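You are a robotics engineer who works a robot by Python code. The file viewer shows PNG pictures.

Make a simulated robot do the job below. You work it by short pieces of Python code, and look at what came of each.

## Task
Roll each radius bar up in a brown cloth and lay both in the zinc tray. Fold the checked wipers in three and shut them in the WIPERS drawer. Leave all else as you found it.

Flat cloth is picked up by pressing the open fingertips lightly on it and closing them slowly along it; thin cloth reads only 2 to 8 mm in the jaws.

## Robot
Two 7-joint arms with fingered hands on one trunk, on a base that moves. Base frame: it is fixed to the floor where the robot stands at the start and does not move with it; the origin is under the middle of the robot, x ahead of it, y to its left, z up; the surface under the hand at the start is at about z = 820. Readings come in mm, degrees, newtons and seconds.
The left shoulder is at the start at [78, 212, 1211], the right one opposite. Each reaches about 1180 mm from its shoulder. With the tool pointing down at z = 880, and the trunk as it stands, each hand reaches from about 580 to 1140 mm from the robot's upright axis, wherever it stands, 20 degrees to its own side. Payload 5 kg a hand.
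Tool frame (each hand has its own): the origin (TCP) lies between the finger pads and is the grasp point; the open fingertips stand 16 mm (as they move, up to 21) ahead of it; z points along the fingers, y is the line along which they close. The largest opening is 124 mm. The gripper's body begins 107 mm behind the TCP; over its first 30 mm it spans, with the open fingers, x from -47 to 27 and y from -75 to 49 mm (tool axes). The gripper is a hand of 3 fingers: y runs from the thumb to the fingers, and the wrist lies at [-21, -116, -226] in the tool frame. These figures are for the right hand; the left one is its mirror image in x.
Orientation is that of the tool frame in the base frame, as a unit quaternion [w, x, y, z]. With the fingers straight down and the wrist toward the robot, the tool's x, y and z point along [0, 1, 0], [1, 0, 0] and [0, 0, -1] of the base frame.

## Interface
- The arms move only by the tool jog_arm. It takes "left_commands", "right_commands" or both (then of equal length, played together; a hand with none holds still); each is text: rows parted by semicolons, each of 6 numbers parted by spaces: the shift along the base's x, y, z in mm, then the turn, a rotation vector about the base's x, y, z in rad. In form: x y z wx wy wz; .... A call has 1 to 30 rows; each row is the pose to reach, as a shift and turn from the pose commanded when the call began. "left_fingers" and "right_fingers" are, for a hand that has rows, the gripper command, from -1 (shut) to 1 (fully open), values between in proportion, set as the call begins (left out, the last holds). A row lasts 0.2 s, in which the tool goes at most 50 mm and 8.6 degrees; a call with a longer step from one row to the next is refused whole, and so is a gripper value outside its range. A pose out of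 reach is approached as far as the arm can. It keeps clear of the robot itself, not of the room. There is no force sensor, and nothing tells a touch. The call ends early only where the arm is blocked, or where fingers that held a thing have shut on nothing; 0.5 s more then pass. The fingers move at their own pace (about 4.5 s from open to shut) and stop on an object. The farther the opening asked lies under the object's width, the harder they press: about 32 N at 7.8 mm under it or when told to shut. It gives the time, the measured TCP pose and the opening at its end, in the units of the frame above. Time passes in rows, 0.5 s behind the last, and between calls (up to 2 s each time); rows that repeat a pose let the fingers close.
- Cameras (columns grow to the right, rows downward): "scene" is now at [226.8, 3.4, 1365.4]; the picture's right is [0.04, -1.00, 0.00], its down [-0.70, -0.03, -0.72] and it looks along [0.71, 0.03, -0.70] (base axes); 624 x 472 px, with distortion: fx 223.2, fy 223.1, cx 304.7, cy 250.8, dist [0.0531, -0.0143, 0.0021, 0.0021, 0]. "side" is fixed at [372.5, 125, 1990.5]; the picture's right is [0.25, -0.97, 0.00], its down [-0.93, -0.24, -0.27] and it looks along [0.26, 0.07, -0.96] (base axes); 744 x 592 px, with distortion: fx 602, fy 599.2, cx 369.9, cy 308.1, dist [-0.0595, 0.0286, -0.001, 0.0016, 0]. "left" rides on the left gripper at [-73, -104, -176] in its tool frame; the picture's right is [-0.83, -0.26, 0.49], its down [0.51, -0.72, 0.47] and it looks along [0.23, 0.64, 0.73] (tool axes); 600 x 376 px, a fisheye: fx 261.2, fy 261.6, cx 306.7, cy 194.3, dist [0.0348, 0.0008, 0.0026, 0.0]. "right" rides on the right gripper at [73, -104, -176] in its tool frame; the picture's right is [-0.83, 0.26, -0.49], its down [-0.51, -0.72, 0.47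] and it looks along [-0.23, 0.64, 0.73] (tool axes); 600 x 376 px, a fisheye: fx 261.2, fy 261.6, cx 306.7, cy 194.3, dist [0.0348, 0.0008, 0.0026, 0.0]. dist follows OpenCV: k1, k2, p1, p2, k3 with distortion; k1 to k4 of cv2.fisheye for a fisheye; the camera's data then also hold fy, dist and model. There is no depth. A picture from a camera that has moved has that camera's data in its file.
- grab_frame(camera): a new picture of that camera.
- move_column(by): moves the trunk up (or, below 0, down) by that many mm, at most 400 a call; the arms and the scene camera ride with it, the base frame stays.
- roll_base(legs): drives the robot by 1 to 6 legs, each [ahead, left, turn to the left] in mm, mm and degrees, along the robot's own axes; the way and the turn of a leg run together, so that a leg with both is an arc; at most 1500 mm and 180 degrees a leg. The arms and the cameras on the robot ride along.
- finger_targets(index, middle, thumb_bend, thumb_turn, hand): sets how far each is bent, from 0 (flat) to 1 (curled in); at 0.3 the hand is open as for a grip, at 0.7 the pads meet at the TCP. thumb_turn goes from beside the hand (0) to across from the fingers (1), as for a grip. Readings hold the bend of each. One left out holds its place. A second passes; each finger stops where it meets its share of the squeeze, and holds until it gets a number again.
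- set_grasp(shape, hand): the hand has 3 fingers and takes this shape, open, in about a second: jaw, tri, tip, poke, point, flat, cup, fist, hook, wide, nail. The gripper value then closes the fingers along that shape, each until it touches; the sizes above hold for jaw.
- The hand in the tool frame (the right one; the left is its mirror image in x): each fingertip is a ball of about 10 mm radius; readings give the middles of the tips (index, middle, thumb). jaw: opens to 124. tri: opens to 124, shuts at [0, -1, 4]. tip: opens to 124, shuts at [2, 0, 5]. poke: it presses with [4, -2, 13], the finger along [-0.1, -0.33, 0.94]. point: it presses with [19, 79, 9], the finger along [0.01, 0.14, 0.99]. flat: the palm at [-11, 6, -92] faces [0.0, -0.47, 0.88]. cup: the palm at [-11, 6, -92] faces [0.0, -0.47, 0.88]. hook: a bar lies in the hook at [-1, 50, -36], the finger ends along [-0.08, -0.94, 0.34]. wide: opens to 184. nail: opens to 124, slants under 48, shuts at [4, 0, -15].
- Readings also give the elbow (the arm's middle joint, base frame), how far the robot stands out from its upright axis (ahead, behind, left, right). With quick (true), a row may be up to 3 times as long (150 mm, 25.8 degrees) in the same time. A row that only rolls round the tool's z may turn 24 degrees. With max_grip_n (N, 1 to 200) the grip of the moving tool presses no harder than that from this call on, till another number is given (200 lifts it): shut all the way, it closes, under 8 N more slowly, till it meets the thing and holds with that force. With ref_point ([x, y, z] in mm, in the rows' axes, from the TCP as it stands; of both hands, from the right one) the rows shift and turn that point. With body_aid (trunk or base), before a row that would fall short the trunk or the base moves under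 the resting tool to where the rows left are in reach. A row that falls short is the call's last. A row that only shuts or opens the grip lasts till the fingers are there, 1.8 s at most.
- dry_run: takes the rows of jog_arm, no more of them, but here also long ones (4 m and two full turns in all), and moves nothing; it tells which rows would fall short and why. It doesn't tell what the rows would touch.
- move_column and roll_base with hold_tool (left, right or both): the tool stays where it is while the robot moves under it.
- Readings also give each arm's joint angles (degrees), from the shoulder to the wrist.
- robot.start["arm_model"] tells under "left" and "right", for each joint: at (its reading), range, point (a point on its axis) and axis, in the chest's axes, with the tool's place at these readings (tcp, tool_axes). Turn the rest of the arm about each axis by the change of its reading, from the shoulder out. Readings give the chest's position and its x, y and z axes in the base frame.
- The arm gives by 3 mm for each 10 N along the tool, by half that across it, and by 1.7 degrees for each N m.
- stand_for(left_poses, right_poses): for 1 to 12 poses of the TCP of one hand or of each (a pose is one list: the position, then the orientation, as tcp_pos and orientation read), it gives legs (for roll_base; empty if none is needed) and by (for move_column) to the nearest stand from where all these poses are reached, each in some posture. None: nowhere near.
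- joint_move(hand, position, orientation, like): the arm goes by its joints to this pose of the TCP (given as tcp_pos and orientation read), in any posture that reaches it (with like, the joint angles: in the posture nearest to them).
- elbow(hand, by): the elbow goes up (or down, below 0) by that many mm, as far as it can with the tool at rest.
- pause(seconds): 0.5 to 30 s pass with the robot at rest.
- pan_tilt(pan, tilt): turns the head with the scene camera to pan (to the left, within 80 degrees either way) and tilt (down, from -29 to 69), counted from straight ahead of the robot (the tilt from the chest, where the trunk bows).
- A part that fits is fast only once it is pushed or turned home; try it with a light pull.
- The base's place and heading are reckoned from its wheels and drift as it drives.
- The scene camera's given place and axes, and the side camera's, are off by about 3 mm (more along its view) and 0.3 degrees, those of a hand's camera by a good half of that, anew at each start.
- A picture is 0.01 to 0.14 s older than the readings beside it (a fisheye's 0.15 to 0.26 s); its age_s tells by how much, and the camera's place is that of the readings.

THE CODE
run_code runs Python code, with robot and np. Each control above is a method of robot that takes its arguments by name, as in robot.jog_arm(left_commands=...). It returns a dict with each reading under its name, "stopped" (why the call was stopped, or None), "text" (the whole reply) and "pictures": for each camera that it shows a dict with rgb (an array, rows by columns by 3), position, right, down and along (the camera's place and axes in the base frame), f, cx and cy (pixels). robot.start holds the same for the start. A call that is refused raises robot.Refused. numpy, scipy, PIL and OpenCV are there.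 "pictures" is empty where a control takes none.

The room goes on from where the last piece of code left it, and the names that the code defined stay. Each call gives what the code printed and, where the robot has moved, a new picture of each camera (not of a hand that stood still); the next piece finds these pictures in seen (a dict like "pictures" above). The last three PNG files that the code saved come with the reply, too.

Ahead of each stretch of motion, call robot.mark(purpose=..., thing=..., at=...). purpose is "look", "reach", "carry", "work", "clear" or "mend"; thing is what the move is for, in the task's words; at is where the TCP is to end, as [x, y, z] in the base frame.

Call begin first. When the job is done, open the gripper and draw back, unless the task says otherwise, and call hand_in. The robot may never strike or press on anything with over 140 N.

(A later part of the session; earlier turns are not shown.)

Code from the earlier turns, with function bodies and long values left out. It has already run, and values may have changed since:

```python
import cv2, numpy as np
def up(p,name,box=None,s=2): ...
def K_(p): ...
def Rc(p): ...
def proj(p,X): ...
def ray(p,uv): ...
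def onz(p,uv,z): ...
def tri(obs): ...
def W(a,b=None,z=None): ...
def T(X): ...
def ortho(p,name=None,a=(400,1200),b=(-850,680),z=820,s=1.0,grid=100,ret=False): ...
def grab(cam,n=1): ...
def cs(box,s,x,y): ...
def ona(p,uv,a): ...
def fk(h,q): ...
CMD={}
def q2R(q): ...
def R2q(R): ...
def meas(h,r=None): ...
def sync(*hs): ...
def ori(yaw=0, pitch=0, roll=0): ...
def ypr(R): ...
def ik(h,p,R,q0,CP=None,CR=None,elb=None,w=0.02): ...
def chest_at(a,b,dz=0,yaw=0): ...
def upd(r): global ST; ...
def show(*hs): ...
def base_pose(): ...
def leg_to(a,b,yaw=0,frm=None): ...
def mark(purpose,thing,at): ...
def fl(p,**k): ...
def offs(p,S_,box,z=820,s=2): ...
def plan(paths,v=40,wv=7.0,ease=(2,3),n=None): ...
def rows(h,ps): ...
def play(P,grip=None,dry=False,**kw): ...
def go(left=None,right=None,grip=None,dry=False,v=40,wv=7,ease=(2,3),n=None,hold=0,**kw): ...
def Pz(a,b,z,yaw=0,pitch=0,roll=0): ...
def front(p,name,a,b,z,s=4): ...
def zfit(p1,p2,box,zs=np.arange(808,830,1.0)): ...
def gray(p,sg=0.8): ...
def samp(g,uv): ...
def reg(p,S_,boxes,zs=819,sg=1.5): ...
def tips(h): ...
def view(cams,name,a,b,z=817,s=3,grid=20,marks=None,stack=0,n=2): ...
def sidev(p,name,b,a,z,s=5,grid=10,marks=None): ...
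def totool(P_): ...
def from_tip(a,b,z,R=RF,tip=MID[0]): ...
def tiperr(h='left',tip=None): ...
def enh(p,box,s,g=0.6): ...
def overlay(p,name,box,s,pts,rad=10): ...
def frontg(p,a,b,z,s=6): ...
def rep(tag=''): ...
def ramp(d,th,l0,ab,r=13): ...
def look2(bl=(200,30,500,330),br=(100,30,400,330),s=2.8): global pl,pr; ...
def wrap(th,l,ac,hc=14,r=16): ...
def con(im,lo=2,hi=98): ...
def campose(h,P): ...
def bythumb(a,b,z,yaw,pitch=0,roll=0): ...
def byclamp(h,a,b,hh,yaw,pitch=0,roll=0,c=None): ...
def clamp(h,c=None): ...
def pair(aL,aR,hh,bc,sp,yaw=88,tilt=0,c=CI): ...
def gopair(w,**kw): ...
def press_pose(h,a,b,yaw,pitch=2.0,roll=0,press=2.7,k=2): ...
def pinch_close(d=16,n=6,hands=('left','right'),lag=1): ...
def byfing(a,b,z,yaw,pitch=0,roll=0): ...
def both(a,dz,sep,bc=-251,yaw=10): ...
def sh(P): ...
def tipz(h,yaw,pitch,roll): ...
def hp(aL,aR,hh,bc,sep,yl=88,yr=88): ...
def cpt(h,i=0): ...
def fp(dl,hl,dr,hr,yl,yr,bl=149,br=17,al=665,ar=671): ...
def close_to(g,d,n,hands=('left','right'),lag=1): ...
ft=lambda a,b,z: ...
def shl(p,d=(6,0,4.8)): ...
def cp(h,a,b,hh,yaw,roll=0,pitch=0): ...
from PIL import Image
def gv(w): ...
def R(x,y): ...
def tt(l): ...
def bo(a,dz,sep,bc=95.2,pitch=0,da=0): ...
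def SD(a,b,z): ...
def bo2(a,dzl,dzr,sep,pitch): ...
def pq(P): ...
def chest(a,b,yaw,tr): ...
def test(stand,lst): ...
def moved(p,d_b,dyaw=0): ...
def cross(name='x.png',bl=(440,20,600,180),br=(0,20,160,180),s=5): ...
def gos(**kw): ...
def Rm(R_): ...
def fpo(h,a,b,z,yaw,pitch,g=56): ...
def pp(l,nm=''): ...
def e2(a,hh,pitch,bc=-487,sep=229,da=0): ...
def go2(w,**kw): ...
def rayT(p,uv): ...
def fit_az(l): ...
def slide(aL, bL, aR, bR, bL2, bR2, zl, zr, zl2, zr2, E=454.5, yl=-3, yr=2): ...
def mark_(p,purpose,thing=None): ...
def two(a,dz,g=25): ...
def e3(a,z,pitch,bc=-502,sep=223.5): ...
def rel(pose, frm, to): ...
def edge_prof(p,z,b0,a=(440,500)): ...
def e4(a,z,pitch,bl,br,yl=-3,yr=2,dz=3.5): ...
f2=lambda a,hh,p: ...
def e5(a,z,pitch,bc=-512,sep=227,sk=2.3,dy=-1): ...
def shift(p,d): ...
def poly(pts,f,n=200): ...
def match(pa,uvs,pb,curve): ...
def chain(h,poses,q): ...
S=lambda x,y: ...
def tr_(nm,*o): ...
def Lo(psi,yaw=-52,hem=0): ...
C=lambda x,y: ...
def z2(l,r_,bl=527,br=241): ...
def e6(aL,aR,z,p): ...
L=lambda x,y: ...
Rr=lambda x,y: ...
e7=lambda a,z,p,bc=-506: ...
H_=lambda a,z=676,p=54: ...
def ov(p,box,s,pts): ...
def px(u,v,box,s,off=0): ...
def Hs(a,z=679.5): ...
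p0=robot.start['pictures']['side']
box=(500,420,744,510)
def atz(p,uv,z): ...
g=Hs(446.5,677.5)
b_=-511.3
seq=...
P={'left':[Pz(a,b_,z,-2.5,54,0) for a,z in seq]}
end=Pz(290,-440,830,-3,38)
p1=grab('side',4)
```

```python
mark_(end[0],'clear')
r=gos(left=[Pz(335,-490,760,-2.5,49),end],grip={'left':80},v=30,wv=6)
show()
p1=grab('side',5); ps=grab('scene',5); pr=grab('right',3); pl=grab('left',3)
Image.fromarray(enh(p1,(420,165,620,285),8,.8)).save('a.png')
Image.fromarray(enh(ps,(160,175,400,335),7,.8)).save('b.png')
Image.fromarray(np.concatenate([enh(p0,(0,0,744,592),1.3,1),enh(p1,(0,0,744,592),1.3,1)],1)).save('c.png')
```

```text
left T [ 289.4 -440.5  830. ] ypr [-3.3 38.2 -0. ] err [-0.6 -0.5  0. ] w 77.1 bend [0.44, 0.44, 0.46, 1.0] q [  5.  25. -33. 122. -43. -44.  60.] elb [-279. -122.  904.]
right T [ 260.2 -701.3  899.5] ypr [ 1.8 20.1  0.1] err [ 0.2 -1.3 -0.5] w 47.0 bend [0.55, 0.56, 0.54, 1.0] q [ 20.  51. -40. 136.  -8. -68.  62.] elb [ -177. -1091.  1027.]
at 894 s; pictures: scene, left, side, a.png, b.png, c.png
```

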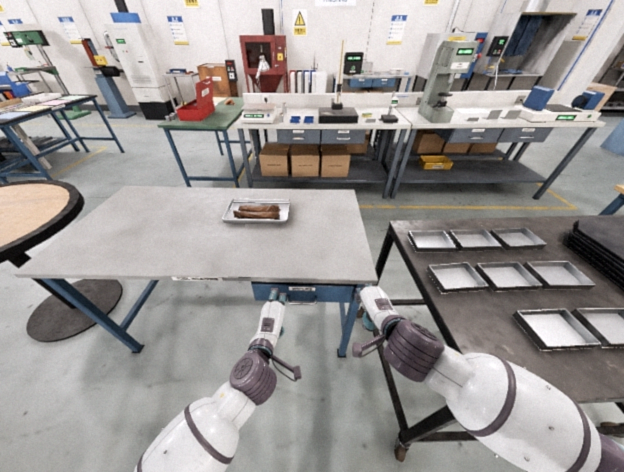

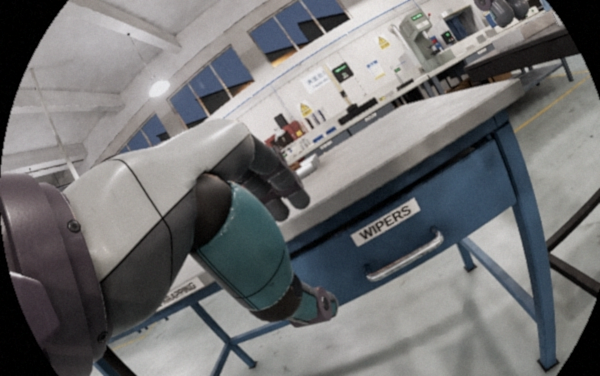

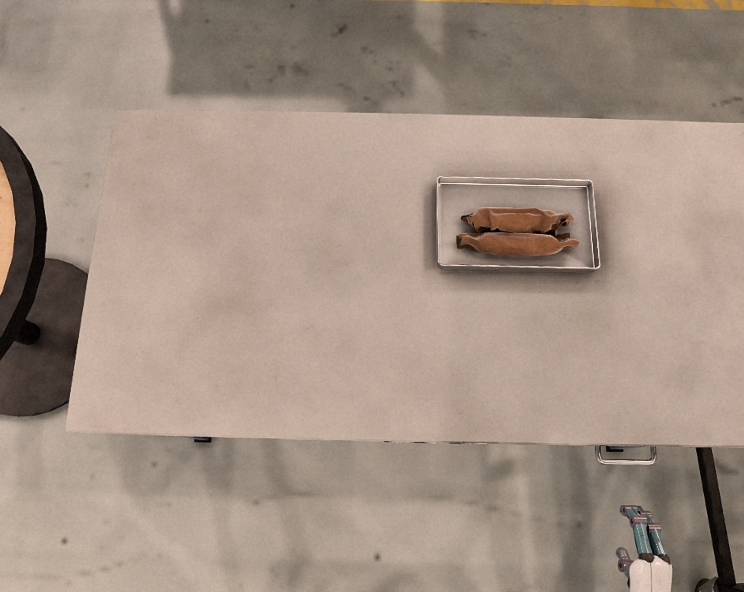

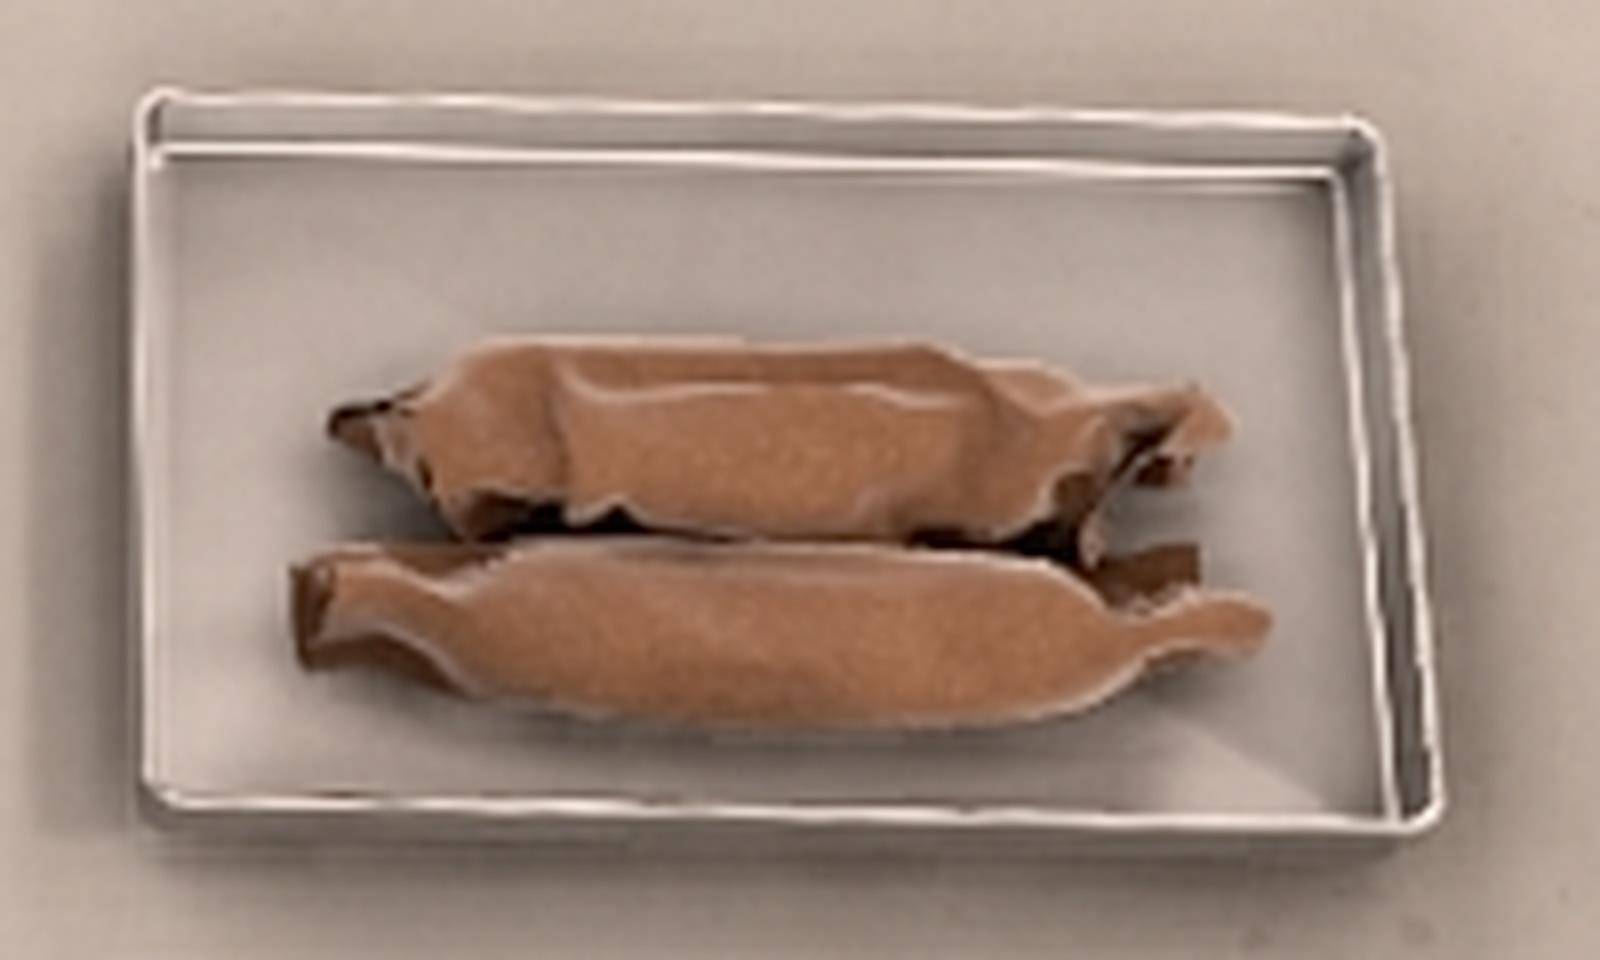

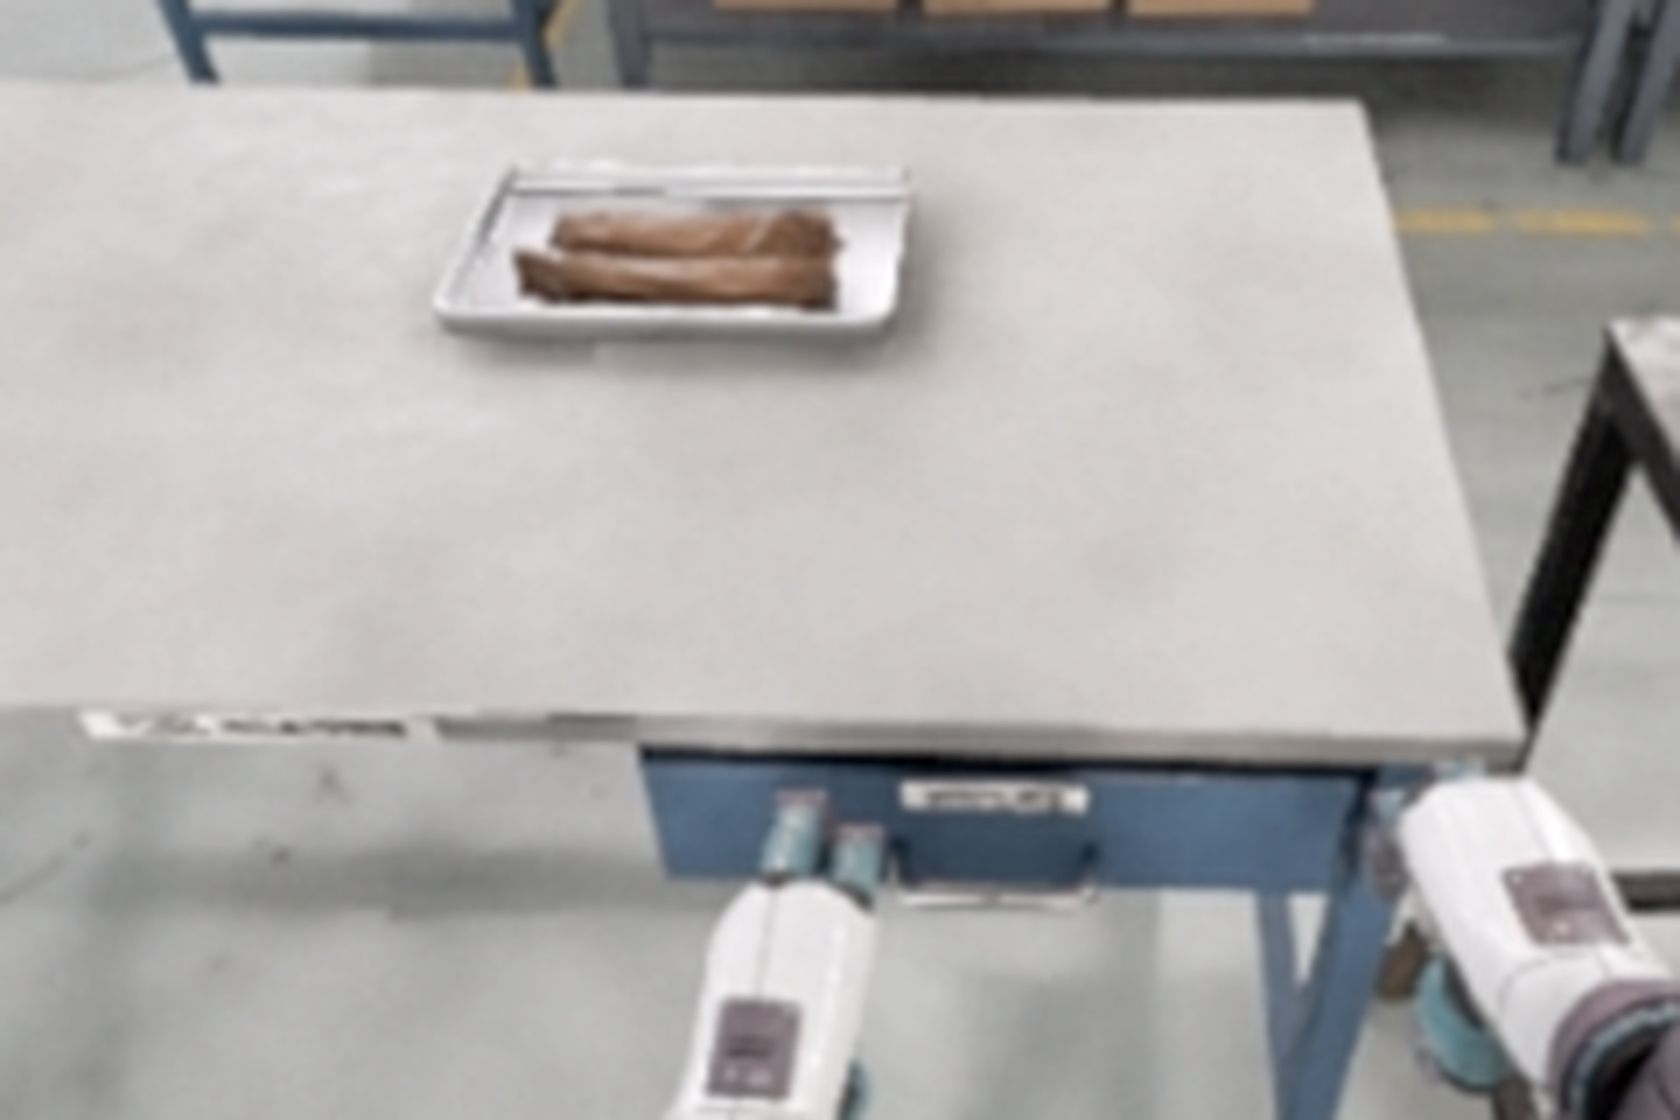

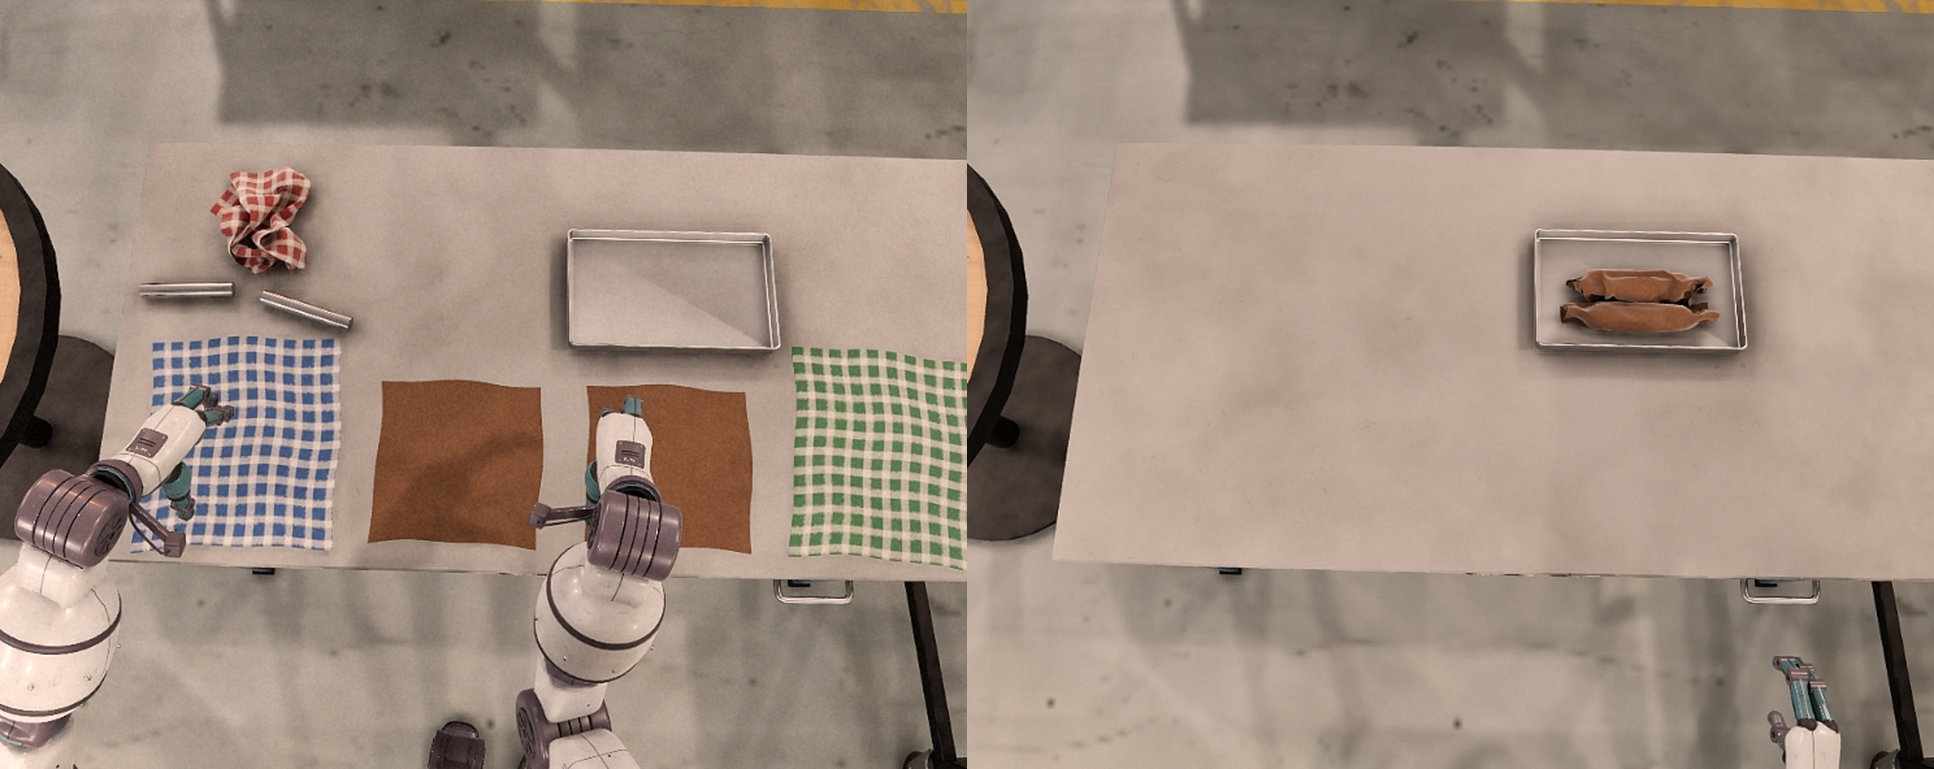

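Request:
hand_in()

```text
Handed in.
```

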